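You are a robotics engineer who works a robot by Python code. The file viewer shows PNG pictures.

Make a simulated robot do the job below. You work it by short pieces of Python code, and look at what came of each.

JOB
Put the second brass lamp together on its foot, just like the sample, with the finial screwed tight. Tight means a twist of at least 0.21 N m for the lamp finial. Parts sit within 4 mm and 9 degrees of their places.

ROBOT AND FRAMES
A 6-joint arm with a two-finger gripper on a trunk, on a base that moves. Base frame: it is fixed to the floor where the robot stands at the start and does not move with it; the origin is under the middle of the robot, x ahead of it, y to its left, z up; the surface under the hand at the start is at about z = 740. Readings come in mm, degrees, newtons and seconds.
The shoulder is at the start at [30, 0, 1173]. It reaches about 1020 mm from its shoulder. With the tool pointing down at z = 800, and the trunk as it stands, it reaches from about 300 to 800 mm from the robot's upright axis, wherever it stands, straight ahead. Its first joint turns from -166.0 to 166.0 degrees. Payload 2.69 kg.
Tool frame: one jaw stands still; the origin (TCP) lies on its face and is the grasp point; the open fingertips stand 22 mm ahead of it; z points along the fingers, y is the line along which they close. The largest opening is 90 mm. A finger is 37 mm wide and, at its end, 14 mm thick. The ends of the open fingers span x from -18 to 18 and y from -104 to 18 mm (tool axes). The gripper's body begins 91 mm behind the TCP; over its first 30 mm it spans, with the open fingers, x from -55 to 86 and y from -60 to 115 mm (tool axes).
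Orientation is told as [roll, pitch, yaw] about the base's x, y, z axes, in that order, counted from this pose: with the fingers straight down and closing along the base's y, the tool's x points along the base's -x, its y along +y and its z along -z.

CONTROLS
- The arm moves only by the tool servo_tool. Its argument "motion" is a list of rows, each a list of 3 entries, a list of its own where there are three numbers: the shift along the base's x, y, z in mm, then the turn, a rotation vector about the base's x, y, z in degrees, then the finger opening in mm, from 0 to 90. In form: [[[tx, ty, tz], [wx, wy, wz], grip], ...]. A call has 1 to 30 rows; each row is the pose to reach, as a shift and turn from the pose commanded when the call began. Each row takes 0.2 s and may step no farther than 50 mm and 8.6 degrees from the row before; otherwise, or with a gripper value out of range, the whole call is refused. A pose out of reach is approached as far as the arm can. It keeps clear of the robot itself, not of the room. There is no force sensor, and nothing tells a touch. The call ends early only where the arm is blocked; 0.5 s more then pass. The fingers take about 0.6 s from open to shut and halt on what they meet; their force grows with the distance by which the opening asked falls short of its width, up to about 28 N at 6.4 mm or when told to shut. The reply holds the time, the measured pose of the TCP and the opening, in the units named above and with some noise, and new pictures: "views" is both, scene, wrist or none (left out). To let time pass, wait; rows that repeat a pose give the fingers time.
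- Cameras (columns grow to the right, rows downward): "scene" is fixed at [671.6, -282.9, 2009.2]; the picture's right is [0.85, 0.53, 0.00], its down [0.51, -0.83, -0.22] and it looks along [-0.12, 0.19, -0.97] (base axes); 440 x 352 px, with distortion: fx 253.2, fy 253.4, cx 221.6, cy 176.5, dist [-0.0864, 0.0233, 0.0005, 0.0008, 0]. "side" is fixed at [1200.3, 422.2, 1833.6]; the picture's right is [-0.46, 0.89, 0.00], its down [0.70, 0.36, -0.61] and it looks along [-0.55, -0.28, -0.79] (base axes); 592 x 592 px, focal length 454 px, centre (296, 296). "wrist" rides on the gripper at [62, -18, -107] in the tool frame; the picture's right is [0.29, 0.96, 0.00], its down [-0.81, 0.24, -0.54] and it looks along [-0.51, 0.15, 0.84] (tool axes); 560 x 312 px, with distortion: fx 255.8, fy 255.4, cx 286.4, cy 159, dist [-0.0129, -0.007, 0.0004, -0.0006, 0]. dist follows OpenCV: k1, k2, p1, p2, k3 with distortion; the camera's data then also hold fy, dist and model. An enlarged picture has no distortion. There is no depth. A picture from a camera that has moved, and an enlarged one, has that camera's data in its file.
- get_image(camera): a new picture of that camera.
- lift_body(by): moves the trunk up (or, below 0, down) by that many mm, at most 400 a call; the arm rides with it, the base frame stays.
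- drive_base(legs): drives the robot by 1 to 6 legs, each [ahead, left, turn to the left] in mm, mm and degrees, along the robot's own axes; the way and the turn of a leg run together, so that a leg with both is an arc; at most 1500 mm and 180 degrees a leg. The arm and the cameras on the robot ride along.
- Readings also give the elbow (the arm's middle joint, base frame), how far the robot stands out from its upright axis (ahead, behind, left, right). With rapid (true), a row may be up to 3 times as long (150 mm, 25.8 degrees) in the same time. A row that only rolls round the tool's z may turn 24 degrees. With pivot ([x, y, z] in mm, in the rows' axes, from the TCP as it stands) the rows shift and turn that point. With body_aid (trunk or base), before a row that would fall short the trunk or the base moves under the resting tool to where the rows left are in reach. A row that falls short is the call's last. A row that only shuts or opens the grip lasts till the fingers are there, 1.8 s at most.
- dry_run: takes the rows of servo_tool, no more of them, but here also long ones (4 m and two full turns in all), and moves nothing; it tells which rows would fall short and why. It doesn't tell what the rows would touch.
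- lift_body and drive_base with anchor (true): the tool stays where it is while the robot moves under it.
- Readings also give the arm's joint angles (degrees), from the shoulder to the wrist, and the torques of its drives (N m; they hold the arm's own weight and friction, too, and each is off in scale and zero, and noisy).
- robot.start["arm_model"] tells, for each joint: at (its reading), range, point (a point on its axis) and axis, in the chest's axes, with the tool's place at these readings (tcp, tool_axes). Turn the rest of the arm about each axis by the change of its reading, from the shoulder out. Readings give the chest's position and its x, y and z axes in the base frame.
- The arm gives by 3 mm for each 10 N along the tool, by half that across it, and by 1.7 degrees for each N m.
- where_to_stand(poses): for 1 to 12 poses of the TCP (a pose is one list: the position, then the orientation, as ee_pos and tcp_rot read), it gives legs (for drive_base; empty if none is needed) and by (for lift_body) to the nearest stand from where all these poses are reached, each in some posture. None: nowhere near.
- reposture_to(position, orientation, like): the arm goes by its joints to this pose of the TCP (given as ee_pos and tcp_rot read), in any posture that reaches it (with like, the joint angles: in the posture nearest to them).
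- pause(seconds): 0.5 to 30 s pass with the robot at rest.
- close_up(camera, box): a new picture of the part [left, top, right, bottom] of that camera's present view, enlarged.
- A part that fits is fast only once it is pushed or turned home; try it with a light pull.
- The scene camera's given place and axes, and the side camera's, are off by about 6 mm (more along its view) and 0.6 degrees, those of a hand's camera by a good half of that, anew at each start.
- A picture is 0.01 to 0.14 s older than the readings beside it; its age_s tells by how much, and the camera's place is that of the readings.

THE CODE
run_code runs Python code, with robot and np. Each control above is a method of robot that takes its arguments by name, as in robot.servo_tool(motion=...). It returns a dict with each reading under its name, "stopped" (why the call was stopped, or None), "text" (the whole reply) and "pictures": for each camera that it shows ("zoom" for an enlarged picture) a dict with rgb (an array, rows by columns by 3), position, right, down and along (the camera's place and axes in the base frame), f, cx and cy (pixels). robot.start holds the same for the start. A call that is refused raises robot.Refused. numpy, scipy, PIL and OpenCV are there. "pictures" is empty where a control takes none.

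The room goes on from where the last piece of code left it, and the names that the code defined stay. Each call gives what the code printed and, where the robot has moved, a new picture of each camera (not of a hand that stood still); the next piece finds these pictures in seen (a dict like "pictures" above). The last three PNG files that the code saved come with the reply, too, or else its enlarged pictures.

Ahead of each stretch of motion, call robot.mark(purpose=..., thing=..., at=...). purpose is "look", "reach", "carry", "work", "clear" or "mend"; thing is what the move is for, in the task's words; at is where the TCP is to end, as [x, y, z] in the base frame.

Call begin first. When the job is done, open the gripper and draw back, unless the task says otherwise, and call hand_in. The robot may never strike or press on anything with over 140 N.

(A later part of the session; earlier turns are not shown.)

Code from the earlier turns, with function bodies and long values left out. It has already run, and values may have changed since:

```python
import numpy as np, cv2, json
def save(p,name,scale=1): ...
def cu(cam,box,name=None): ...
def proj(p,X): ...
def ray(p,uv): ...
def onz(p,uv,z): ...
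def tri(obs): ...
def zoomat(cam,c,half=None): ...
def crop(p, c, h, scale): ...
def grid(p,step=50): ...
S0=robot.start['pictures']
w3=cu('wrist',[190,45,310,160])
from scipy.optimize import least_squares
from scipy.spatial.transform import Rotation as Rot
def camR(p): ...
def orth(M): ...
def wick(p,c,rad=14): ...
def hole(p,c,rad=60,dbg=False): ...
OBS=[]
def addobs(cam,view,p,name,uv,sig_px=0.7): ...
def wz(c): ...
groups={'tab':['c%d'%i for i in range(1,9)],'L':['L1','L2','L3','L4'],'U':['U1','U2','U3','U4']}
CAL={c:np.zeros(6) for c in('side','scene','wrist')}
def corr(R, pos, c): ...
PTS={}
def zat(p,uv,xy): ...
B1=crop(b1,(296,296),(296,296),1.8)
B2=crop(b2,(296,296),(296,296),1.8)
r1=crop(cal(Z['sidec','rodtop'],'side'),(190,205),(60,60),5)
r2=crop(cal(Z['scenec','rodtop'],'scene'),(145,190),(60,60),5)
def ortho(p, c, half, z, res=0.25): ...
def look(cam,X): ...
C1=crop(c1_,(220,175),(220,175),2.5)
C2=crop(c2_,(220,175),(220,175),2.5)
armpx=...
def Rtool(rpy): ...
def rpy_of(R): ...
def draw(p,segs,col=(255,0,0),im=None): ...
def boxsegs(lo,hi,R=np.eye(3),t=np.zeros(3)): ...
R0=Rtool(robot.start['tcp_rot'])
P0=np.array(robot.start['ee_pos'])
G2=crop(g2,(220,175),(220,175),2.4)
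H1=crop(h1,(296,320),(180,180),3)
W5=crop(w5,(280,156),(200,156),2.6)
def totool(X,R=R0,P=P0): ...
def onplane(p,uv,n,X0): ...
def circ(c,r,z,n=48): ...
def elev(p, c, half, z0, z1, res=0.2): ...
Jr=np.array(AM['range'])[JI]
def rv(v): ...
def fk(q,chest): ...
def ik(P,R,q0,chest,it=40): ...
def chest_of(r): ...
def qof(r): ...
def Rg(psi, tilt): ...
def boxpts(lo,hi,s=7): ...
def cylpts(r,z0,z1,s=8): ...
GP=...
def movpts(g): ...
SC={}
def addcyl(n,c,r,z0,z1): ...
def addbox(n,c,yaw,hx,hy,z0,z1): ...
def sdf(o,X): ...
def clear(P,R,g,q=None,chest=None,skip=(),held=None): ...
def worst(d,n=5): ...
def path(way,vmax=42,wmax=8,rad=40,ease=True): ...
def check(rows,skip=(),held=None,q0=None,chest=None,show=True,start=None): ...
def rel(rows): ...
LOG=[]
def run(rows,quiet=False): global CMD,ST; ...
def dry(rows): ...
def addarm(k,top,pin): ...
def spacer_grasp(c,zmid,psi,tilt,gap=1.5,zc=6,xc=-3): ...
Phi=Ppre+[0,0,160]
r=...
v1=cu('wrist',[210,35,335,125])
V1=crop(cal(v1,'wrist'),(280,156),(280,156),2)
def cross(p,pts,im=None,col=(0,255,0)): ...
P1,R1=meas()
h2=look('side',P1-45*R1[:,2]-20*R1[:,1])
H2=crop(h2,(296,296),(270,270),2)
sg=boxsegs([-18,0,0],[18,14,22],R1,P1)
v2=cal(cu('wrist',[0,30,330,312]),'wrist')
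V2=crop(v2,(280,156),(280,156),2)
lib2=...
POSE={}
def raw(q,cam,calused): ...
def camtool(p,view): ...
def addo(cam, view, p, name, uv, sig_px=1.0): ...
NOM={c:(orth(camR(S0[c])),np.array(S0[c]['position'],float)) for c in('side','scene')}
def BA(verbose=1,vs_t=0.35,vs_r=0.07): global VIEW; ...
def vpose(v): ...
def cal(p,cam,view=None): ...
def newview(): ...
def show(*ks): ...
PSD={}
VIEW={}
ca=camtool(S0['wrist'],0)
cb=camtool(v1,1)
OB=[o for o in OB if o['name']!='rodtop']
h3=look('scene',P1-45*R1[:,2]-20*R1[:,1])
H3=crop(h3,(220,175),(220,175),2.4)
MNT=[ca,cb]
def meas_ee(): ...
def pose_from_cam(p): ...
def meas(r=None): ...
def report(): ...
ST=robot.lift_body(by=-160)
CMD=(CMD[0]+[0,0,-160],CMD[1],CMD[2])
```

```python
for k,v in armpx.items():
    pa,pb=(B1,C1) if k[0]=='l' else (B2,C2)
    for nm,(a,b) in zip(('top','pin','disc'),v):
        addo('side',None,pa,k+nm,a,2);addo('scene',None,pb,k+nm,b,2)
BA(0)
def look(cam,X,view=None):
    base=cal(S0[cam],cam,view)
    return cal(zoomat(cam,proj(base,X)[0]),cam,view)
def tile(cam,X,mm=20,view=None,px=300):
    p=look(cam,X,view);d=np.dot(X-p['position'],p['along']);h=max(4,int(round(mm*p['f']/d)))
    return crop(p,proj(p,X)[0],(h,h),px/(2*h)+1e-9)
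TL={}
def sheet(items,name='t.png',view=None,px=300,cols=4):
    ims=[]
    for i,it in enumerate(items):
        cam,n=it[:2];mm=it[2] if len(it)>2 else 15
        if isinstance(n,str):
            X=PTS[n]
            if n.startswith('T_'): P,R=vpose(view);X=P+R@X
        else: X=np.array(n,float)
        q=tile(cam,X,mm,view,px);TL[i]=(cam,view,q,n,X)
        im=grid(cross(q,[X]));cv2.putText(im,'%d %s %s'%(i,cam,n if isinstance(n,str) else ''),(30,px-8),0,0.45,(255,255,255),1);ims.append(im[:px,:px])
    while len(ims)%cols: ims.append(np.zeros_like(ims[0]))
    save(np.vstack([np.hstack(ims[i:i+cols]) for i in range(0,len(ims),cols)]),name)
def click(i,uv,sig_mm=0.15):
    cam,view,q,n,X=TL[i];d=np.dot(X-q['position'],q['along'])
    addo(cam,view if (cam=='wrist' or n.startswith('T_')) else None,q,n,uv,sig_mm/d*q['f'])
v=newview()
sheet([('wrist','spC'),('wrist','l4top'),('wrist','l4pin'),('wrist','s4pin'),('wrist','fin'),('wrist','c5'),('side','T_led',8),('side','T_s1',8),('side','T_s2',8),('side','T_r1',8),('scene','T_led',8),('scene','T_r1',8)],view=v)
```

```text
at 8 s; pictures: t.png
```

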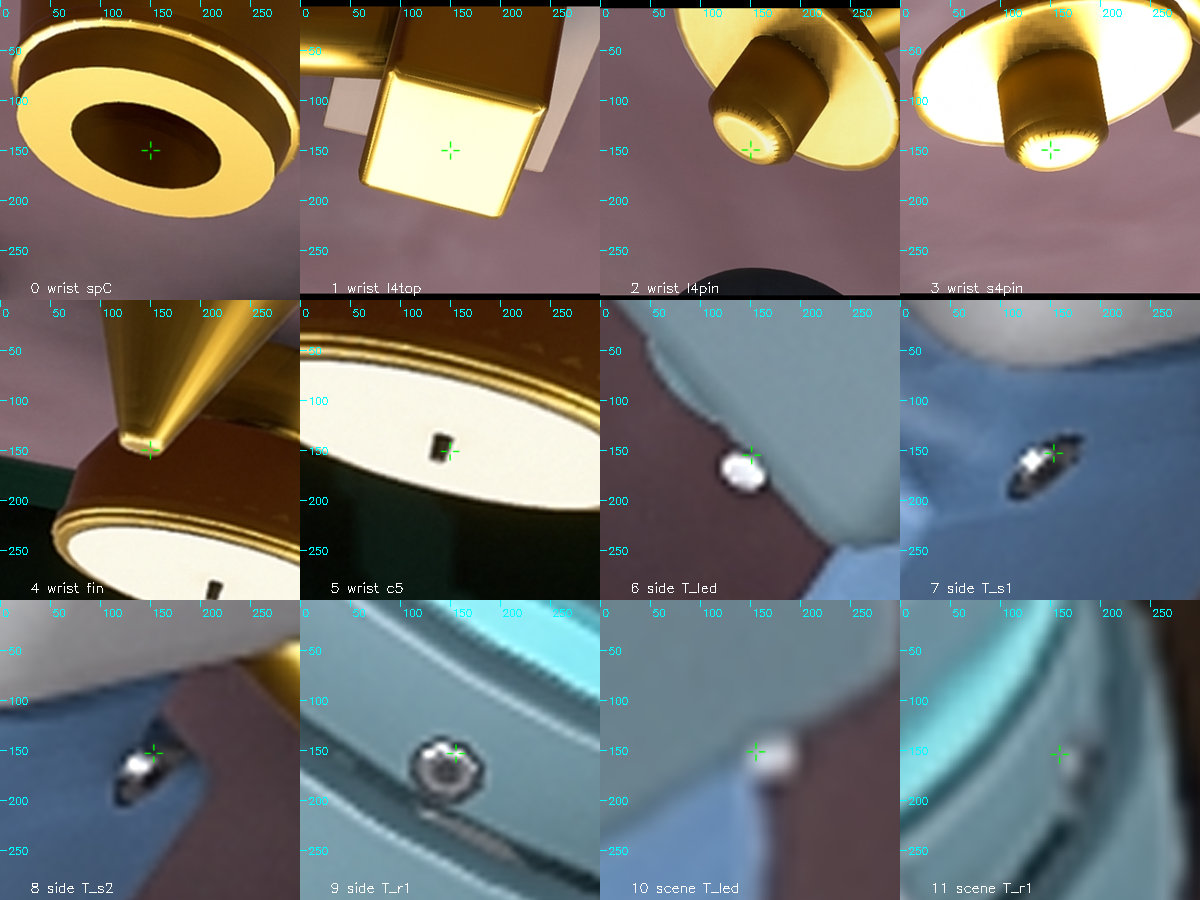

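```python
for i,uv in {0:(146,145),1:(153,146),2:(146,137),3:(153,147),4:(142,144),5:(141,148),6:(143,170),7:(145,166),8:(146,166),9:(146,169),10:(170,156),11:(175,168)}.items():
    click(i,uv,0.15 if i<10 else 0.25)
BA(1);show('spC','rodtop','T_led','T_s1','T_s2','l4top','l4pin','c5','hub2')
print(np.array([m[1] for m in MNT]))
R_,p_=corr(*NOM['wrist'],CAL['wrist']);print('wrist cam in tool',p_)
HS=cal(H3,'scene');Pv,Rv=vpose(1);V2c=cal(V2,'wrist',1);H2c=cal(H2,'side');W5c=cal(W5,'wrist',1)
def tt(obs):
    X,r=tri(obs);return ((X-Pv)@Rv).round(1),r
print('fixed pad corners')
for a,b in [((431,97),(573,535)),((480,465),(556,361)),((343,768),(617,397))]: print(tt([(W5c,a),(HS,b)]))
print('front -x',((onplane(HS,(633,574),Rv[:,1],Pv)-Pv)@Rv).round(1))
print('moving pad at 57.6')
for a,b in [((347,177),(436,484)),((345,312),(341,491))]: print(tt([(V2c,a),(H2c,b)]))
print(tt([(HS,(461,541)),(H2c,(341,491))]),tt([(HS,(453,378)),(H2c,(513,272))]))
print('front',((onplane(H2c,(244,598),Rv[:,0],Pv-14*Rv[:,0])-Pv)@Rv).round(1),((onplane(V2c,(381,114),Rv[:,0],Pv+14*Rv[:,0])-Pv)@Rv).round(1))
print('bulb',tt([(HS,(440,650)),(H2c,(203,572))]))
```

```text
side [ 0.21 -0.17  0.12] [4.2 0.3 9.5] sd [0.06 0.08 0.09] [2.  1.8 2.2]
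scene [-0.03  0.12  0.3 ] [ 6.1  5.6 -6.1] sd [0.07 0.11 0.1 ] [2.6 2.2 1.7]
wrist [-0.1   0.   -0.11] [-1.3  2.5  3.1] sd [0.1  0.09 0.1 ] [2.1 2.1 1.6]
rms 0.24
view 0 [ 0.01  0.03 -0.02] [-0.02  0.   -0.15]
view 1 [-0.03 -0.03 -0.02] [-0.41  0.    0.2 ]
view 2 [-0.01  0.01  0.04] [ 0.41 -0.01 -0.04]
spC [746.5 181.6 802.3] [1.4 2.  2.3]
rodtop [ 350.5 -427.2 1077.7] [1.4 2.1 2.2]
T_led [-42.2   7.8 -86.9] [1.4 2.1 2.1]
T_s1 [ -8.7  22.9 -84. ] [1.7 2.2 2.2]
T_s2 [ 10.3  22.  -83.5] [1.7 2.2 2.2]
l4top [705.  244.3 790. ] [1.5 2.  2.3]
l4pin [669.9 149.4 794. ] [1.4 2.1 2.3]
c5 [994.3   1.6 770.5] [1.3 1.9 2.3]
hub2 [912.  159.7 773.8] [1.4 1.9 2.3]
[[  60.19  -18.71 -106.43]
 [  61.08  -18.31 -106.62]
 [  62.34  -19.6  -107.31]]
wrist cam in tool [  56.68  -18.68 -105.27]
fixed pad corners
(array([15.7,  1.3, 22.4]), array([0.35, 0.35]))
(array([ 15. ,   2. , -43.9]), array([0.34, 0.34]))
(array([-13.7,   2. , -45.4]), array([0.98, 0.98]))
front -x [-16.    0.   18.4]
moving pad at 57.6
(array([ 14. , -52.8, -25.5]), array([0.06, 0.06]))
(array([-12.3, -52.6, -26.1]), array([0.04, 0.04]))
(array([-11.9, -53.1, -25.5]), array([0.22, 0.22])) (array([-11.5, -47.3, -81.4]), array([0.18, 0.18]))
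front [-14.  -57.    3.5] [ 14.  -59.    3.6]
bulb (array([-14.6, -67.1,   6.4]), array([0.14, 0.14]))
at 8 s; pictures: none, as the robot has not moved
```

```python
dn=np.array([61.8,-18.3,-107.])-NOM['wrist'][1]
NOM['wrist']=(NOM['wrist'][0],NOM['wrist'][1]+dn)
for k in POSE: POSE[k]=(POSE[k][0]-POSE[k][1]@dn,POSE[k][1])
BA(0);show('spC','rodtop','T_led')
HINGE=np.array([0,-47.5,-81.5])
MOV0=np.vstack([boxpts([-18.5,-78,-88],[18.5,-53,-26],6),boxpts([-18.5,-77,-26],[18.5,-57.6,8],4),boxpts([-18.5,-74,8],[18.5,-61,15.5],4)])
def movpts(g):
    a=np.arcsin((g+9.5-47.5)/90)-np.arcsin(19.6/90)
    return (MOV0-HINGE)@rv([a,0,0]).T+HINGE
print(movpts(90).min(0),movpts(90).max(0),movpts(14.5).max(0))
GP['palm']=np.vstack([boxpts([-24,-68,-140],[24,26,-91]),boxpts([-43,-19,-128],[-20,13,-86]),cylpts(44,-200,-125)])
def sync():
    global CMD
    P,R=meas();CMD=(P,R,CMD[2])
sync()
Pg,Rgr=spacer_grasp(PTS['spC'],770.3,-28,34,gap=1.5,zc=7,xc=-3)
rows=path([CMD,(Pg-25*Rgr[:,2]+2*Rgr[:,1],Rgr,52),(Pg,Rgr,50)],vmax=30)
Q,D,e=check(rows,skip=['spC'])
if min(D.values())>4: run(rows)
```

```text
spC [746.5 181.6 802.3] [1.4 2.  2.3]
rodtop [ 350.5 -427.2 1077.7] [1.4 2.1 2.2]
T_led [-41.    8.  -87.4] [1.4 2.1 2.1]
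[ -18.5  -109.4   -99.27] [ 18.5  -50.06   2.76] [ 18.5  -14.34  16.7 ]
6 rows; ikerr 0.0 lim 62 maxdq 3 min|q6| 34 end q [-23.  56.  78. -51.  34.  92.] [('table', 'fix', 7.8), ('l4.disc', 'mov', 8.4), ('l4.pin', 'mov', 10.1), ('table', 'mov', 11.6), ('l3.blk', 'cam', 11.6)]
t 10.2 pos [753.32 201.76 773.78] err [ 3.1 -0.3 -0.6] [-0.25 -0.25 -0.12] ee-cam [-1.7 -0.1 -1.4] grip 50.4 q [-23.8  56.3  77.9 -52.   34.3  93.1] tau [0.4, -31.07, 0.67, -8.57, -0.81, -0.19, 0.23] stopped None
at 10 s; pictures: scene, wrist, side
```

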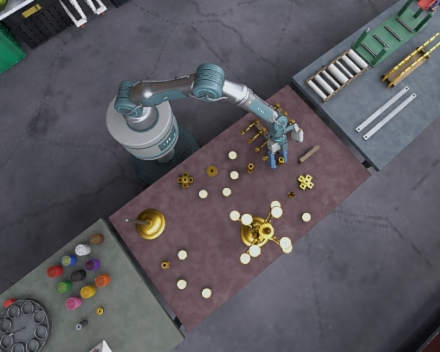

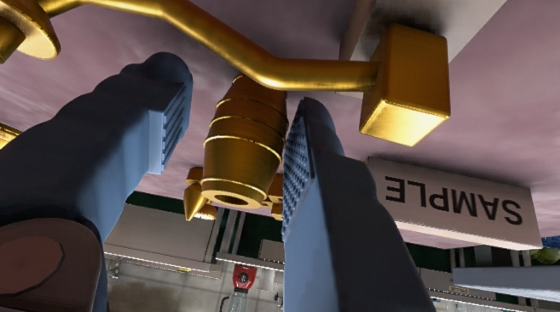

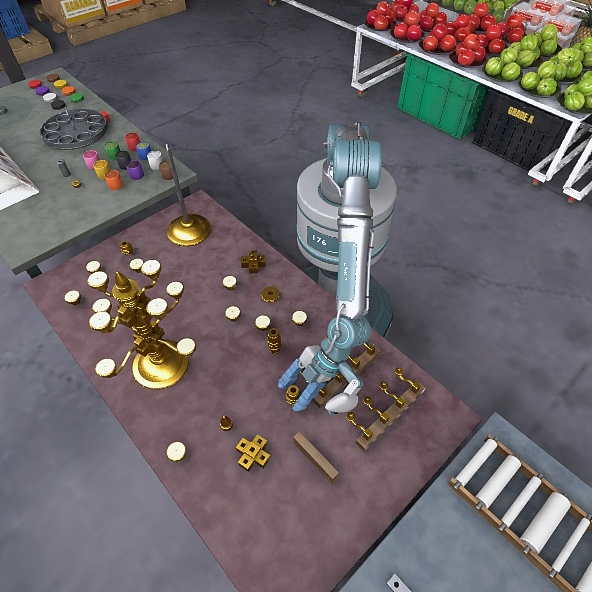

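```python
v=newview()
sheet([('wrist','spC',20),('wrist','l4top'),('wrist','l4pin'),('wrist','fin'),('side','T_led',8),('side','T_s1',8),('side','T_r1',8),('side','spC',25),('scene','T_led',8),('scene','T_r1',8),('scene','spC',25)],view=v)
print(ST['text'])
print([ (np.round(c[0],1),s['ee_pos']) for c,s in LOG])
```

```text
time_s: 10.2
ee_pos: [751.6, 201.7, 772.4]
tcp_rot: [-0.1, -34.2, -28.1]
gripper_width: 50.4
joint angles: [-23.8, 56.3, 0.0, 77.9, -52.0, 34.3, 93.1]
joint torques: [0.4, -31.07, 0.67, -8.57, -0.81, -0.19, 0.23]
elbow: [358.8, 148.1, 1204.9]
joints allow a turn about the tool's z of: [80.0, -260.0]
trunk travel left (down, up): [-82.0, 458.0]
robot x, y, heading: [-1.1, -0.4, 0.2]
stands out: [807.0, 270.0, 352.0, 270.0]
chest position: [3.7, 1.9, 1013.9]
chest axes: [[1.0, 0.0, -0.0038], [0.0, 1.0, -0.0014], [0.0038, 0.0014, 1.0]]
[(array([ 710. ,  228.8, 1004.3]), [707.7, 229.4, 1005.1]), (array([750.2, 202.1, 774.4]), [751.6, 201.7, 772.4])]
at 10 s; pictures: t.png
```

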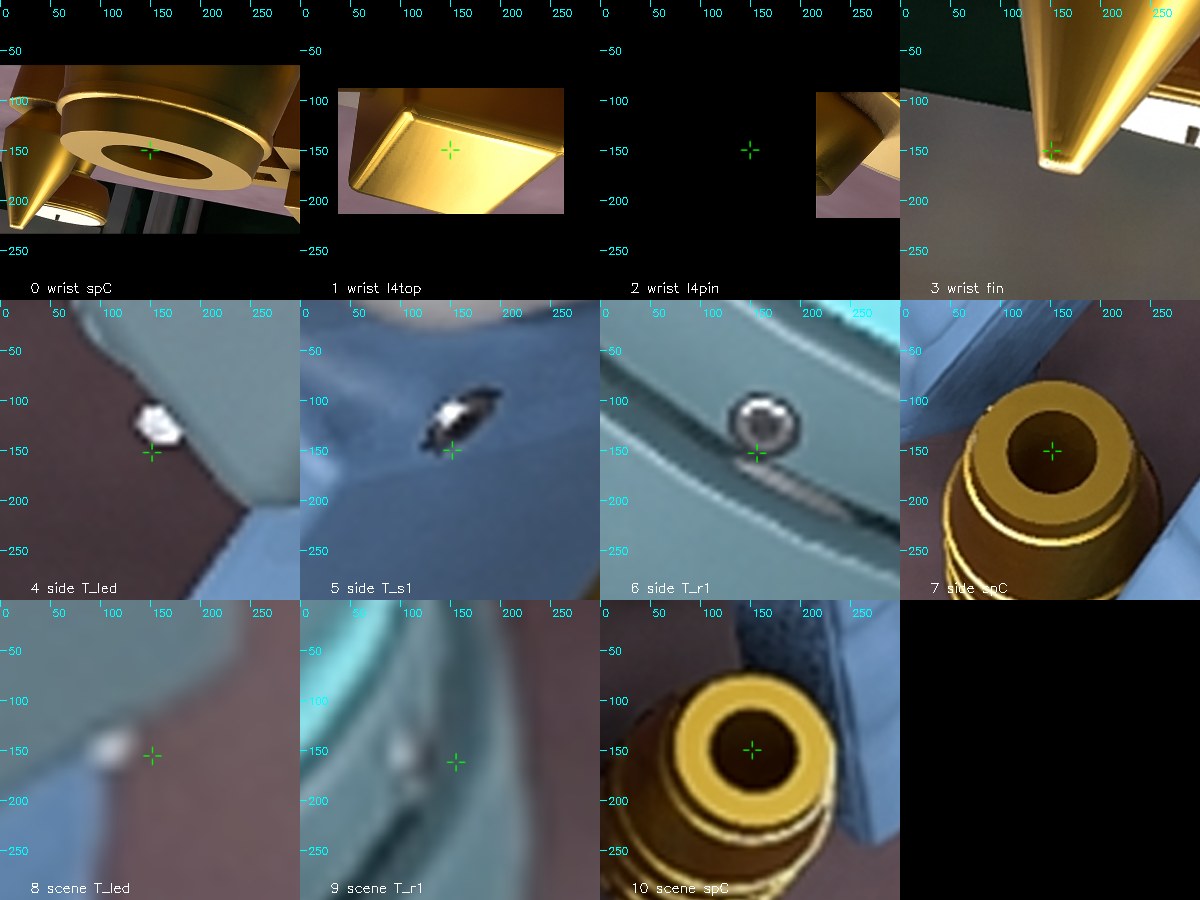

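```python
for i,uv in {0:(156,162),3:(160,164),4:(159,124),5:(160,120),6:(164,125),8:(112,149),9:(111,158)}.items():
    click(i,uv,0.15 if i<8 else 0.25)
def avgpose(a,b): return (a[0]+b[0])/2,orth(a[1]+b[1])
EE={0:(P0,R0),1:(np.array([707.7,229.4,1005.1]),Rtool([0.1,-33.9,-27.9])),2:(np.array([708.1,230,845.7]),Rtool([0,-33.9,-27.9])),3:meas_ee()}
CAMP=dict(POSE)
syncpose=POSE[2]
RAW={0:(P0,Rg(0,0)),1:(Phi,Rgr),2:(Phi-[0,0,160],Rgr)}
RAW[3]=(RAW[2][0]+Pg-syncpose[0],Rgr@syncpose[1].T@RAW[2][1])
for k in EE: POSE[k]=avgpose(CAMP[k],EE[k])
def meas(r=None):
    return avgpose(pose_from_cam(robot.get_image(camera='wrist')['pictures']['wrist']),meas_ee())
BA.__defaults__=(1,0.7,0.08)
BA(1);show('spC','rodtop','T_led');print(corr(*NOM['wrist'],CAL['wrist'])[1])
for k in EE:
    P,R=vpose(k);print(k,'true-raw',P-RAW[k][0],np.degrees(Rot.from_matrix(R@RAW[k][1].T).as_rotvec()),'ee',EE[k][0]-P,'cam',CAMP[k][0]-P)
P,R=vpose(3);print('spacer mid in tool',(PTS['spC']-[0,0,32]-P)@R)
```

```text
side [ 0.18 -0.14  0.17] [ 4.4 -0.6  7.5] sd [0.06 0.08 0.09] [2.2 1.9 2.3]
scene [-0.03  0.19  0.33] [ 4.   5.  -7.8] sd [0.07 0.1  0.1 ] [2.5 2.2 1.9]
wrist [-0.14 -0.05 -0.08] [-1.1  1.9  2.3] sd [0.1  0.09 0.11] [2.1 2.2 1.7]
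rms 0.24
view 0 [ 0.01  0.01 -0.03] [-0.04 -0.04 -0.52]
view 1 [-0.03 -0.   -0.03] [0.21 0.18 0.46]
view 2 [-0.01  0.04 -0.  ] [ 0.31 -0.12  0.12]
view 3 [ 0.01 -0.04  0.05] [-0.55 -0.03 -0.07]
spC [746.2 182.1 802.4] [1.6 2.  2.3]
rodtop [ 348.9 -427.6 1078. ] [1.8 2.1 2.2]
T_led [-40.3   7.7 -87.9] [1.6 2.1 2.1]
[  58.8   -18.55 -106.09]
0 true-raw [ 0.84 -0.25 -0.77] [ 0.11  0.08 -0.03] ee [-0.84  0.25  0.77] cam [ 0.91 -0.16  0.27]
1 true-raw [-1.76  0.57  1.27] [0.11 0.08 0.13] ee [-0.54 -0.   -0.44] cam [ 0.11 -0.35 -0.49]
2 true-raw [-2.18  0.59  1.54] [0.06 0.11 0.06] ee [ 0.28  0.58 -0.11] cam [-0.9  -0.35 -0.13]
3 true-raw [-1.36 -0.14  0.01] [-0.1  -0.18 -0.06] ee [-0.31  0.   -0.62] cam [1.41 0.06 0.76]
spacer mid in tool [ -1.99 -19.98   4.62]
at 10 s; pictures: none, as the robot has not moved
```

```python
P,R=vpose(3);CMD=(P,R,CMD[2])
Pc=P-1.2*R[:,1]
run([(Pc,R,40),(Pc,R,34),(Pc,R,24)])
v=newview()
q=cal(cu('wrist',[160,50,340,225]),'wrist',v);Qw=crop(q,(280,156),(200,156),2.5)
P,R=vpose(v);c=P+R@np.array([-2,-18.5,4.6])
def spacer_segs(c,H,axis=np.array([0,0,1.])):
    Rr=Rot.align_vectors([axis],[[0,0,1]])[0].as_matrix()
    return [circ([0,0],r,z*H)@Rr.T+c for r,z in((13,.5),(7.4,.5),(14.5,.41),(18.4,.15),(18.4,0),(18.4,-.15),(14.5,-.41),(13,-.5))]
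save(grid(draw(Qw,spacer_segs(c,64.5))),'w.png')
sheet([('side',c+[0,0,32],30),('scene',c+[0,0,32],30)],view=v,px=500,cols=2)
```

```text
t 11.2 pos [751.91 200.5  774.7 ] err [ 0.6 -0.1  1.7] [0.04 0.05 0.05] ee-cam [-2.8  0.8 -1.4] grip 34.4 q [-23.7  56.1  78.2 -52.   34.2  93. ] tau [1.39, -32.37, 0.67, -9.76, -0.97, 0.0, 0.21] stopped None
at 11 s; pictures: scene, wrist, side, w.png, t.png
```

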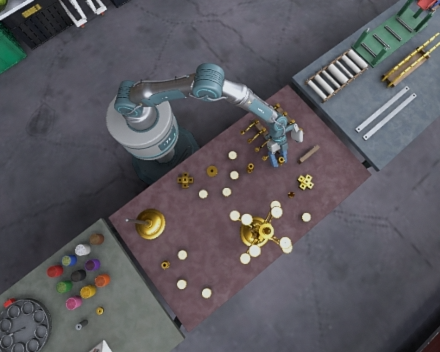

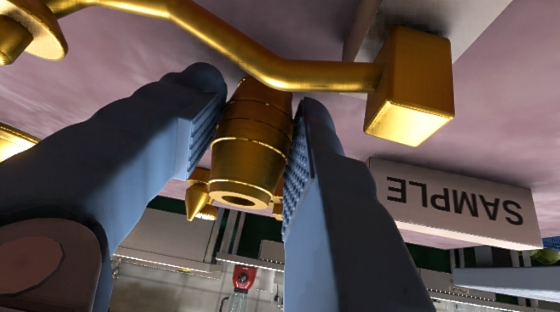

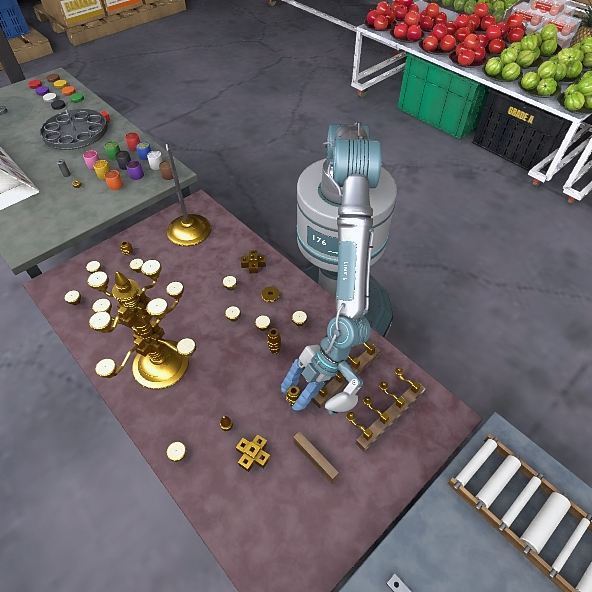

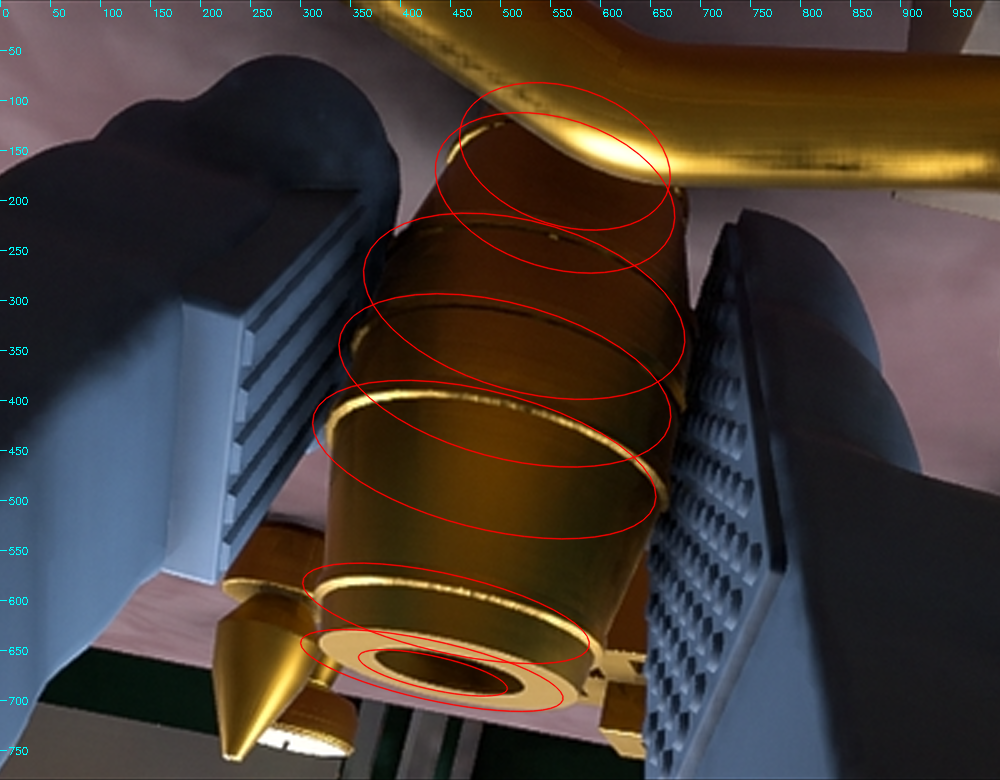

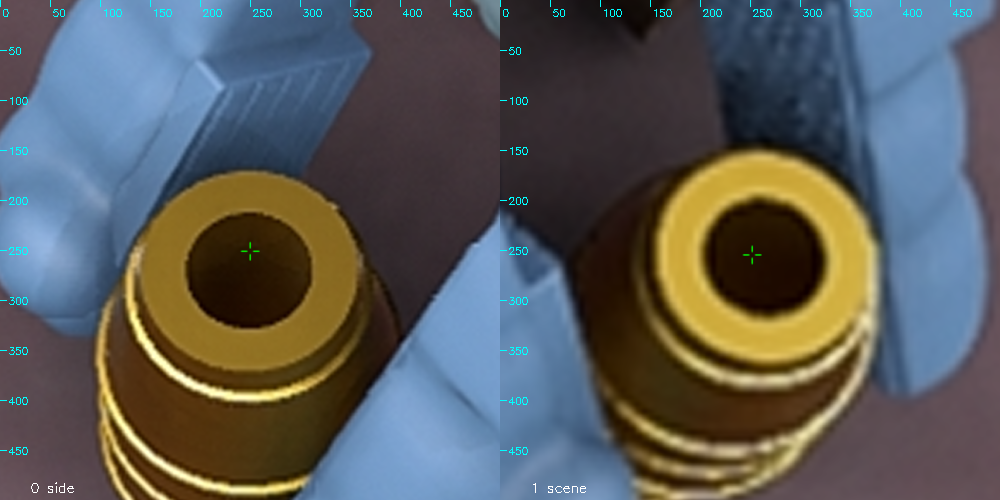

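```python
X,r=tri([(TL[0][2],hole(TL[0][2],(249,270),85)),(TL[1][2],hole(TL[1][2],(265,258),85))]);print(X,r,X-PTS['spC'])
ROD=PTS['rodtop'].copy();SC.pop('spC')
cT=np.array([-3.,-17.6,6.3])   # spacer middle in the tool frame
held=(cylpts(18.5,-32,32)@Rgr)+cT
Rp=Rg(-20,34);Pp=np.r_[ROD[:2],ROD[2]+12+32.3]-Rp@cT
P=CMD[0]
rows=path([CMD,(P+[0,0,130],Rgr,24),(np.array([570,-20,1120.]),Rg(-28,34),24),(Pp+[10,45,25],Rp,24),(Pp,Rp,24)],rad=90)
Q,D,e=check(rows,held=held);print(Q[::3].round(0))
```

```text
[747.19 183.41 802.08] [0.16 0.16] [ 0.94  1.34 -0.28]
25 rows; ikerr 0.0 lim 28 maxdq 13 min|q6| 34 end q [ 63.   2. 109.  31.  47. -60.] [('table', 'held', 13.3), ('rod', 'held', 15.4), ('table', 'fix', 20.3), ('rod', 'fix', 23.2), ('table', 'mov', 23.3)]
[[-24.  56.  78. -52.  34.  93.]
 [-23.  49.  78. -44.  38.  83.]
 [-20.  35.  88. -41.  40.  77.]
 [-15.  20. 101. -37.  39.  68.]
 [ -7.   6. 109. -29.  40.  53.]
 [  7.  -4. 115. -17.  38.  29.]
 [ 28.  -9. 119.   4.  37.  -7.]
 [ 49.  -7. 115.  23.  43. -40.]
 [ 62.   0. 110.  31.  47. -58.]]
at 11 s; pictures: none, as the robot has not moved
```

```python
robot.mark(purpose='carry',thing='medium spacer',at=[float(x) for x in (np.r_[ROD[:2],782.5+32.3]-Rp@cT)])
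run(rows)
v=newview();P,R=vpose(v);c=P+R@cT
q=cal(cu('wrist',[160,10,340,225]),'wrist',v);Qw=crop(q,(280,156),(180,156),2.8)
save(grid(cross(Qw,[ROD],draw(Qw,spacer_segs(c,64.5)))),'w.png')
sheet([('side',c+[0,0,32],20),('scene',c+[0,0,32],20),('side',c+[0,0,-30],30),('wrist','rodtop',12),('side','T_led',8),('side','T_r1',8),('scene','T_led',8),('scene','T_r1',8)],view=v)
```

```text
t 17.4 pos [ 349.58 -405.83 1126.41] err [0.3 3.2 0.6] [-0.07  0.4   0.07] ee-cam [ 0.  -0.9  0.2] grip 34.4 q [ 61.6   0.5 110.   30.1  47.1 -58.2] tau [1.39, -14.65, 0.11, -12.73, 0.64, -0.72, 0.14] stopped None
at 17 s; pictures: scene, wrist, side, w.png, t.png
```

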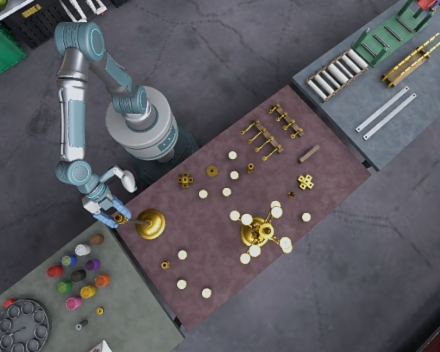

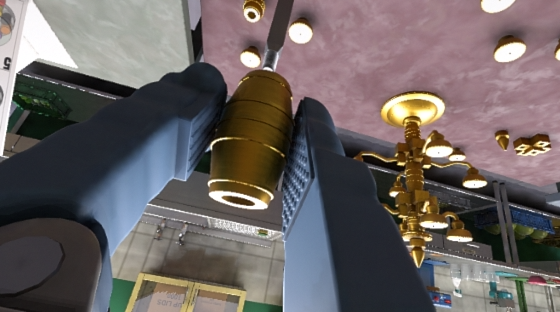

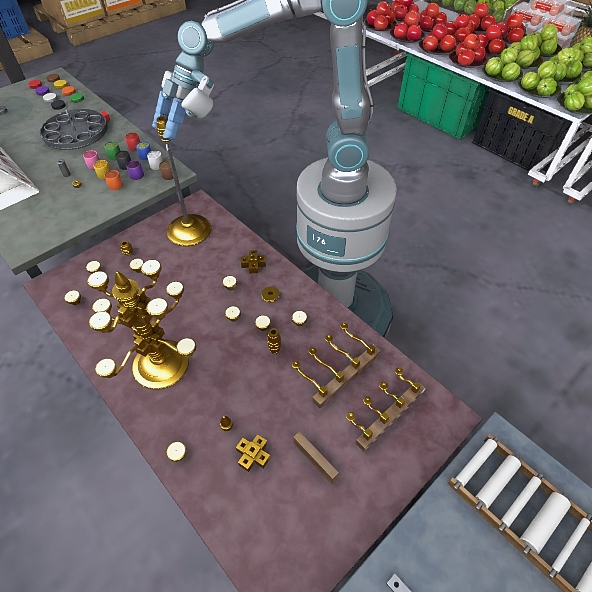

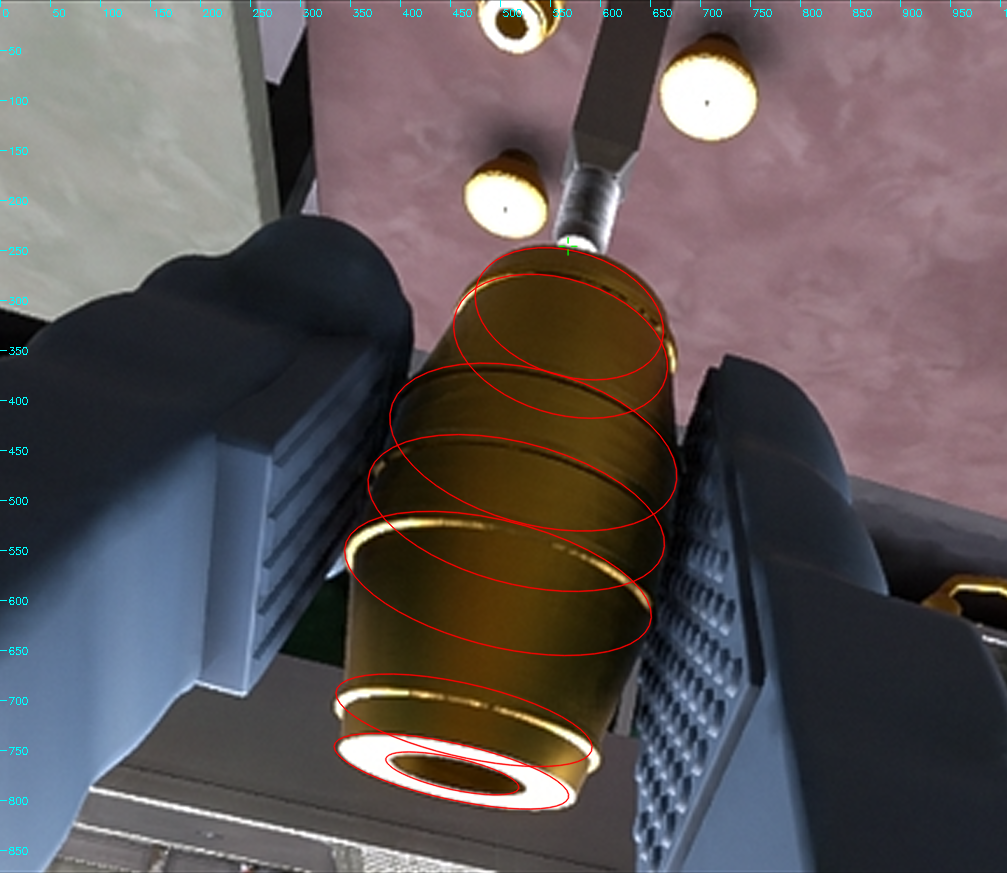

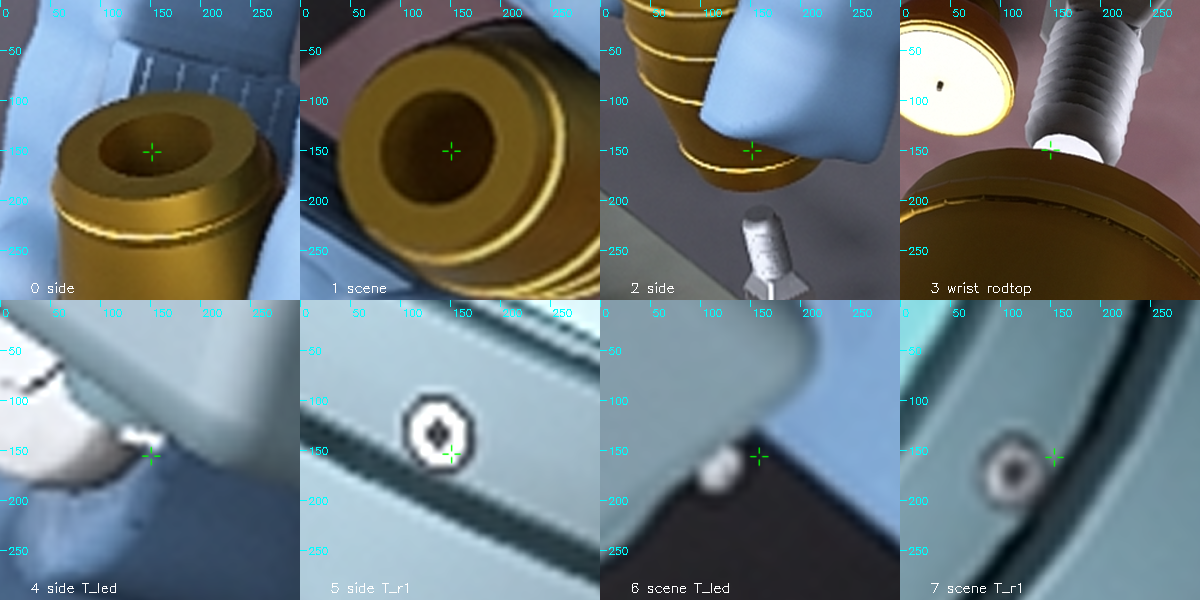

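```python
click(3,(168,153),0.25)
for i,uv in {5:(138,133),6:(119,167),7:(115,171)}.items(): click(i,uv,0.15 if i<6 else 0.22)
ob=[(TL[0][2],(155,143)),(TL[1][2],(138,147))]
GONE=set()
def autow(v,names=None,tol=5,verbose=True):
    base=cal(S0['wrist'],'wrist',v);got=[]
    for n in (names or groups['tab']+groups['L']+groups['U']):
        if n in GONE: continue
        X=PTS[n];d=np.dot(X-base['position'],base['along'])
        if d<60: continue
        u=proj(base,X)[0]
        if not(6<u[0]<554 and 6<u[1]<306): continue
        if ray(base,u)[2]>-0.25: continue
        h=int(np.clip(26*base['f']/d,26,150))
        p=cal(zoomat('wrist',u,(h,h)),'wrist',v);uv=proj(p,X)[0]
        sc=p['f']/d
        q=crop(p,uv,(int(24*sc)+1,)*2,4/sc);uv=proj(q,X)[0]
        g=q['rgb'][...,2].astype(float);yy,xx=np.mgrid[:g.shape[0],:g.shape[1]]
        try: w=wick(q,uv)
        except Exception: w=None
        if w is None or not np.isfinite(w).all(): continue
        dd=np.hypot(xx-w[0],yy-w[1]);ring=g[(dd>10)&(dd<14)]
        if np.hypot(*(w-uv))/4>tol or np.percentile(ring,10)<150 or g[dd<2].mean()>np.median(ring)-25: continue
        addo('wrist',v,q,n,w,4*max(0.12,d/4000));got.append((n,np.round((w-uv)/4,1)))
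    if verbose: print(got)
autow(v)
BA(1);show('rodtop','T_led','T_r1');print(corr(*NOM['wrist'],CAL['wrist'])[1])
P,R=vpose(v);ROD=PTS['rodtop'].copy()
X,r=tri([(cal(ob[0][0],'side'),ob[0][1]),(cal(ob[1][0],'scene'),ob[1][1])]);print('top of spacer - rod',X-ROD,r,'in tool',(X-P)@R,'model',cT+np.array([0,0,32.3])@R)
print('true - cmd',P-CMD[0],np.degrees(Rot.from_matrix(R@CMD[1].T).as_rotvec()))
```

```text
[('c2', array([ 0.6, -0.6])), ('c5', array([ 0.3, -1.3])), ('c7', array([ 0.6, -0.1])), ('c8', array([ 0.7, -0.1])), ('L1', array([0.9, 0.1])), ('L2', array([ 0.8, -0.3]))]
side [ 0.17 -0.16  0.16] [ 4.1 -1.   8.2] sd [0.05 0.06 0.05] [1.9 1.5 2.2]
scene [-0.06  0.12  0.32] [ 6.1  4.8 -7.2] sd [0.05 0.07 0.06] [2.  2.  1.6]
wrist [-0.18 -0.04 -0.05] [-1.7  2.6  2.7] sd [0.07 0.07 0.07] [1.9 1.8 1.3]
rms 0.25
view 0 [-0.01 -0.   -0.01] [ 0.07  0.36 -0.41]
view 1 [-0.03  0.03 -0.04] [0.24 0.19 0.33]
view 2 [-0.02  0.05 -0.  ] [ 0.33 -0.14  0.08]
view 3 [ 0.   -0.04  0.05] [-0.54 -0.02 -0.  ]
view 5 [ 0.05 -0.04  0.01] [-0.18 -0.41 -0.  ]
rodtop [ 350.1 -427.2 1078.4] [1.3 2.1 1.7]
T_led [-41.3   7.4 -88.3] [1.3 2.1 1.6]
T_r1 [ -23.7   19.5 -139.1] [1.3 2.1 1.6]
[  57.81  -18.83 -106.14]
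top of spacer - rod [-1.05  2.4  77.53] [0.03 0.03] in tool [-21.11 -17.23 -21.22] model [-20.92 -17.69 -20.57]
true - cmd [0.14 2.32 0.67] [-0.05  0.34  0.06]
at 17 s; pictures: 157_zoom.png, 158_zoom.png, 159_zoom.png
```

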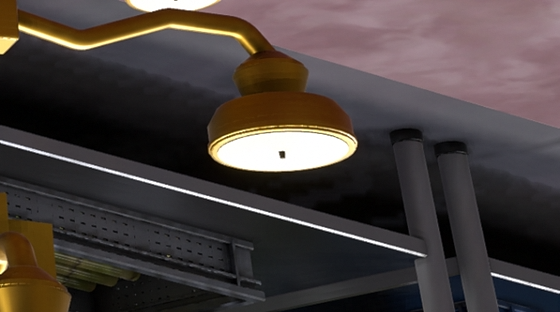

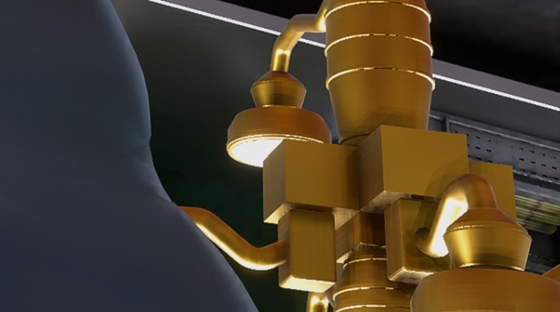

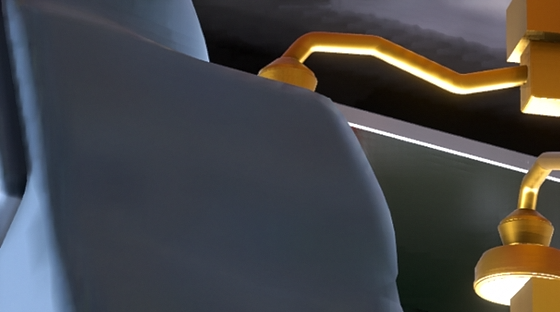

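```python
FOOT0={c:look(c,np.r_[ROD[:2],775]) for c in('side','scene')}
def rodsegs(c,yaw,h=4.85,z0=782.5,z1=1061):
    return boxsegs([-h,-h,z0],[h,h,z1],rv([0,0,np.radians(yaw)]),np.r_[c[:2],0])
ims=[]
for p in (FOOT0['side'],FOOT0['scene'],cal(w3,'wrist',0)):
    X=np.r_[ROD[:2],785];d=np.dot(X-p['position'],p['along']);h=int(26*p['f']/d);q=crop(p,proj(p,X)[0],(h,h),480/(2*h)+1e-9)
    ims.append(draw(q,rodsegs(ROD,-20)+[circ(ROD,17.5,782.5)]))
save(np.hstack(ims),'f.png')
sv=cal(cu('wrist',[345,85,505,275]),'wrist',v);save(np.asarray(crop(sv,(280,156),(140,156),3.2)['rgb'])[::-1,::-1],'sv.png')
```

```text
at 17 s; pictures: f.png, sv.png
```

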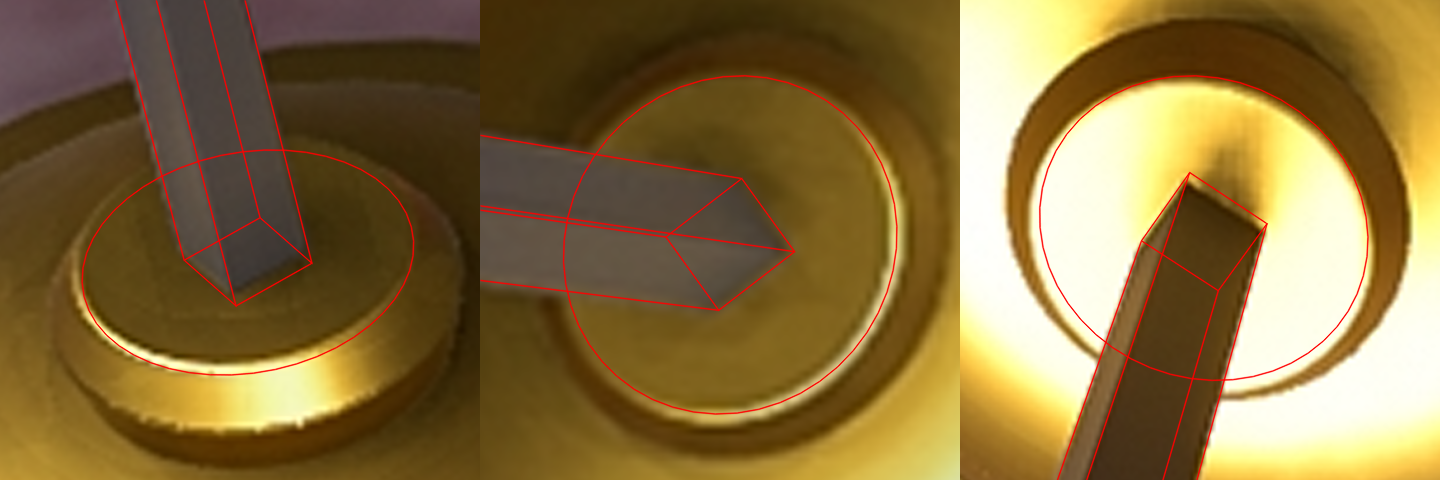

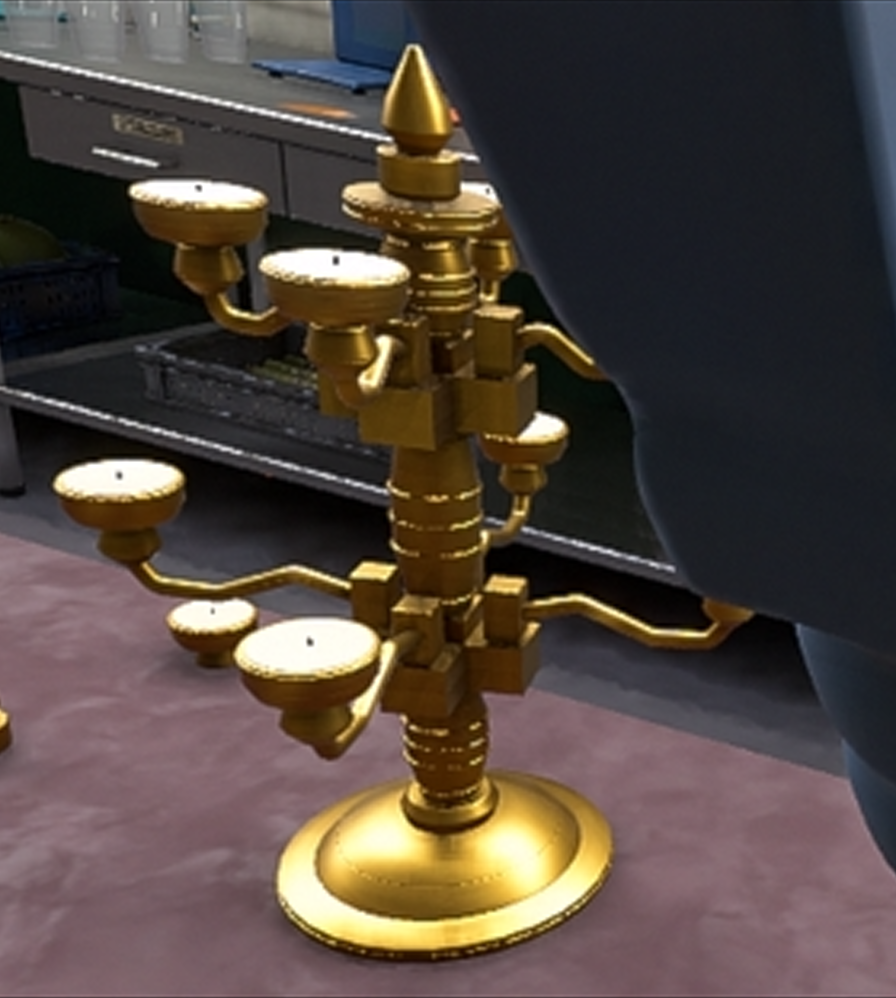

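```python
DATA=[]
def resync(v):
    global CMD
    P,R=vpose(v);DATA.append((v,P-CMD[0],np.degrees(Rot.from_matrix(R@CMD[1].T).as_rotvec()),qof(ST),CMD));CMD=(P,R,CMD[2])
resync(v)
cT=(X-P)@R-np.array([0,0,32.3])@Rp
def sp_at(zb,H=64.6): return np.r_[ROD[:2],zb+H/2]-Rp@cT
rows=[(sp_at(1086),Rp,24),(sp_at(1078),Rp,24),(sp_at(1068),Rp,24),(sp_at(1055),Rp,24)]
z=1055
for dz in [18,24,28,30,30,30,28,24,20,13,7]:
    z-=dz;rows.append((sp_at(z),Rp,24))
print(z);Q,D,e=check(rows)
if min(v_ for k,v_ in D.items() if k[1] not in('fix','mov'))>4: run(rows)
v=newview();P,R=vpose(v);c=P+R@cT
sheet([('side',c+[0,0,32],20),('scene',c+[0,0,32],20),('side','rodtop',10),('scene','rodtop',10),('side','T_s1',8),('side','T_r1',8),('scene','T_led',8),('scene','T_r1',8)],view=v)
```

```text
803
15 rows; ikerr 8.0 lim 1 maxdq 88 min|q6| 47 end q [ 62.  -1.  99.  26.  58. -51.] [('rod', 'fix', 103.2), ('rod', 'mov', 105.8), ('rod', 'cam', 200.3), ('rod', 'palm', 205.9), ('rod', 'mount', 220.5)]
Traceback (most recent call last):
  File "code34", line 14, in <module>
    if min(v_ for k,v_ in D.items() if k[1] not in('fix','mov'))>4: run(rows)
                                                                    ~~~^^^^^^
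Refused: row 1 steps farther than a row can; nothing moved
at 17 s; pictures: scene, wrist, side
```

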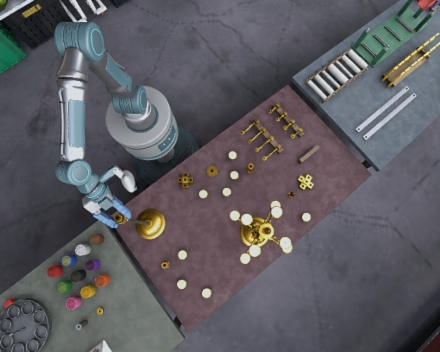

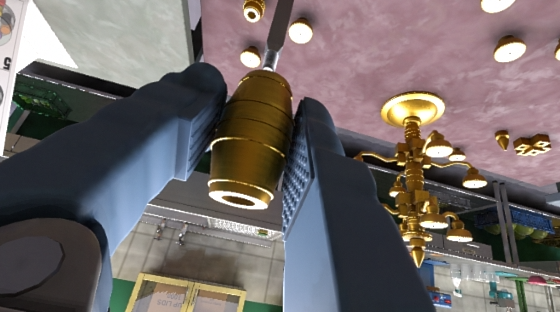

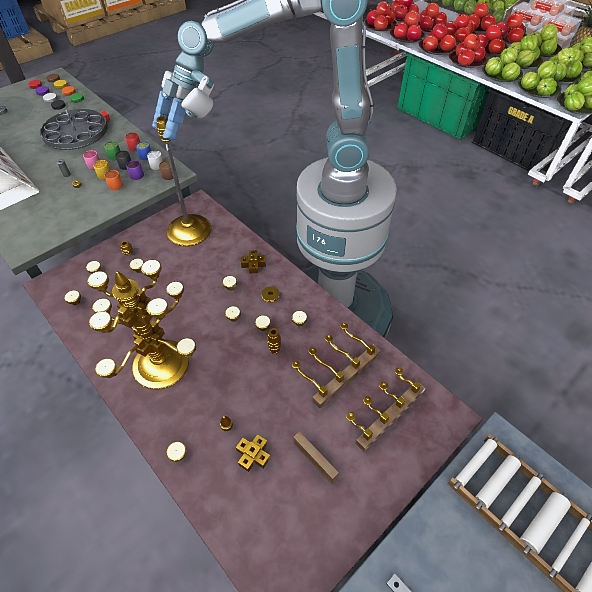

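```python
def go(rows,skip=(),held=None,minc=3,ignore=(),quiet=False):
    Q,D,e=check(rows,skip=skip,held=held)
    D={k:x for k,x in D.items() if k not in ignore}
    lim=min((Q-Jr[:,0]).min(),(Jr[:,1]-Q).min())
    if e>0.5 or lim<1.5 or np.abs(np.diff(Q,axis=0)).max()>26 or min(D.values())<minc:
        raise RuntimeError('guard: ik %.1f lim %.1f dq %.0f %s'%(e,lim,np.abs(np.diff(Q,axis=0)).max(),worst(D)))
    if not run(rows,quiet): raise RuntimeError('stopped')
cT=np.array([-21.11,-17.23,-21.22])-np.array([0,0,32.3])@Rp
print(cT,sp_at(1086)-CMD[0])
rows=[(sp_at(1086),Rp,24),(sp_at(1078),Rp,24),(sp_at(1068),Rp,24),(sp_at(1055),Rp,24)]
z=1055
for dz in [18,24,28,30,30,30,28,24,20,13,7]:
    z-=dz;rows.append((sp_at(z),Rp,24))
go(rows)
v=newview();P,R=vpose(v);c=P+R@cT
sheet([('side',c+[0,0,32],20),('scene',c+[0,0,32],20),('side','rodtop',10),('scene','rodtop',10),('side','T_s1',8),('side','T_r1',8),('scene','T_led',8),('scene','T_r1',8)],view=v)
```

```text
[ -3.05 -17.23   5.56] [ 1.25 -2.37 -5.3 ]
15 rows; ikerr 0.0 lim 19 maxdq 10 min|q6| 22 end q [  62.   27.  128.   94.   22. -130.] [('rod', 'mov', 0.1), ('rod', 'palm', 10.5), ('rod', 'fix', 14.0), ('foot.col', 'fix', 26.6), ('foot.col', 'mov', 29.6)]
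Traceback (most recent call last):
  File "code35", line 15, in <module>
    go(rows)
    ~~^^^^^^
  File "code35", line 7, in go
    raise RuntimeError('guard: ik %.1f lim %.1f dq %.0f %s'%(e,lim,np.abs(np.diff(Q,axis=0)).max(),worst(D)))
RuntimeError: guard: ik 0.0 lim 19.2 dq 10 [('rod', 'mov', 0.1), ('rod', 'palm', 10.5), ('rod', 'fix', 14.0), ('foot.col', 'fix', 26.6), ('foot.col', 'mov', 29.6)]
at 17 s; pictures: none, as the robot has not moved
```

```python
GHELD=34.4
_clear=clear
def clear(P,R,g,q=None,chest=None,skip=(),held=None): return _clear(P,R,max(g,GHELD),q,chest,skip,held)
go(rows)
v=newview();P,R=vpose(v);c=P+R@cT
sheet([('side',c+[0,0,32],20),('scene',c+[0,0,32],20),('side','rodtop',10),('scene','rodtop',10),('side','T_s1',8),('side','T_r1',8),('scene','T_led',8),('scene','T_r1',8)],view=v)
```

```text
15 rows; ikerr 0.0 lim 19 maxdq 10 min|q6| 22 end q [  62.   27.  128.   94.   22. -130.] [('rod', 'mov', 10.3), ('rod', 'palm', 10.5), ('rod', 'fix', 14.0), ('foot.col', 'fix', 26.6), ('foot.col', 'mov', 30.4)]
t 20.7 pos [ 350.53 -408.92  837.85] err [-0.1  0.1 -0.4] [0.28 0.31 0.26] ee-cam [ 1.  -0.2 -0.9] grip 34.4 q [  61.9   26.5  128.3   93.2   22.1 -130.3] tau [2.56, -21.29, 0.8, -7.84, 0.47, -0.07, 0.3] stopped None
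at 21 s; pictures: scene, wrist, side, t.png
```

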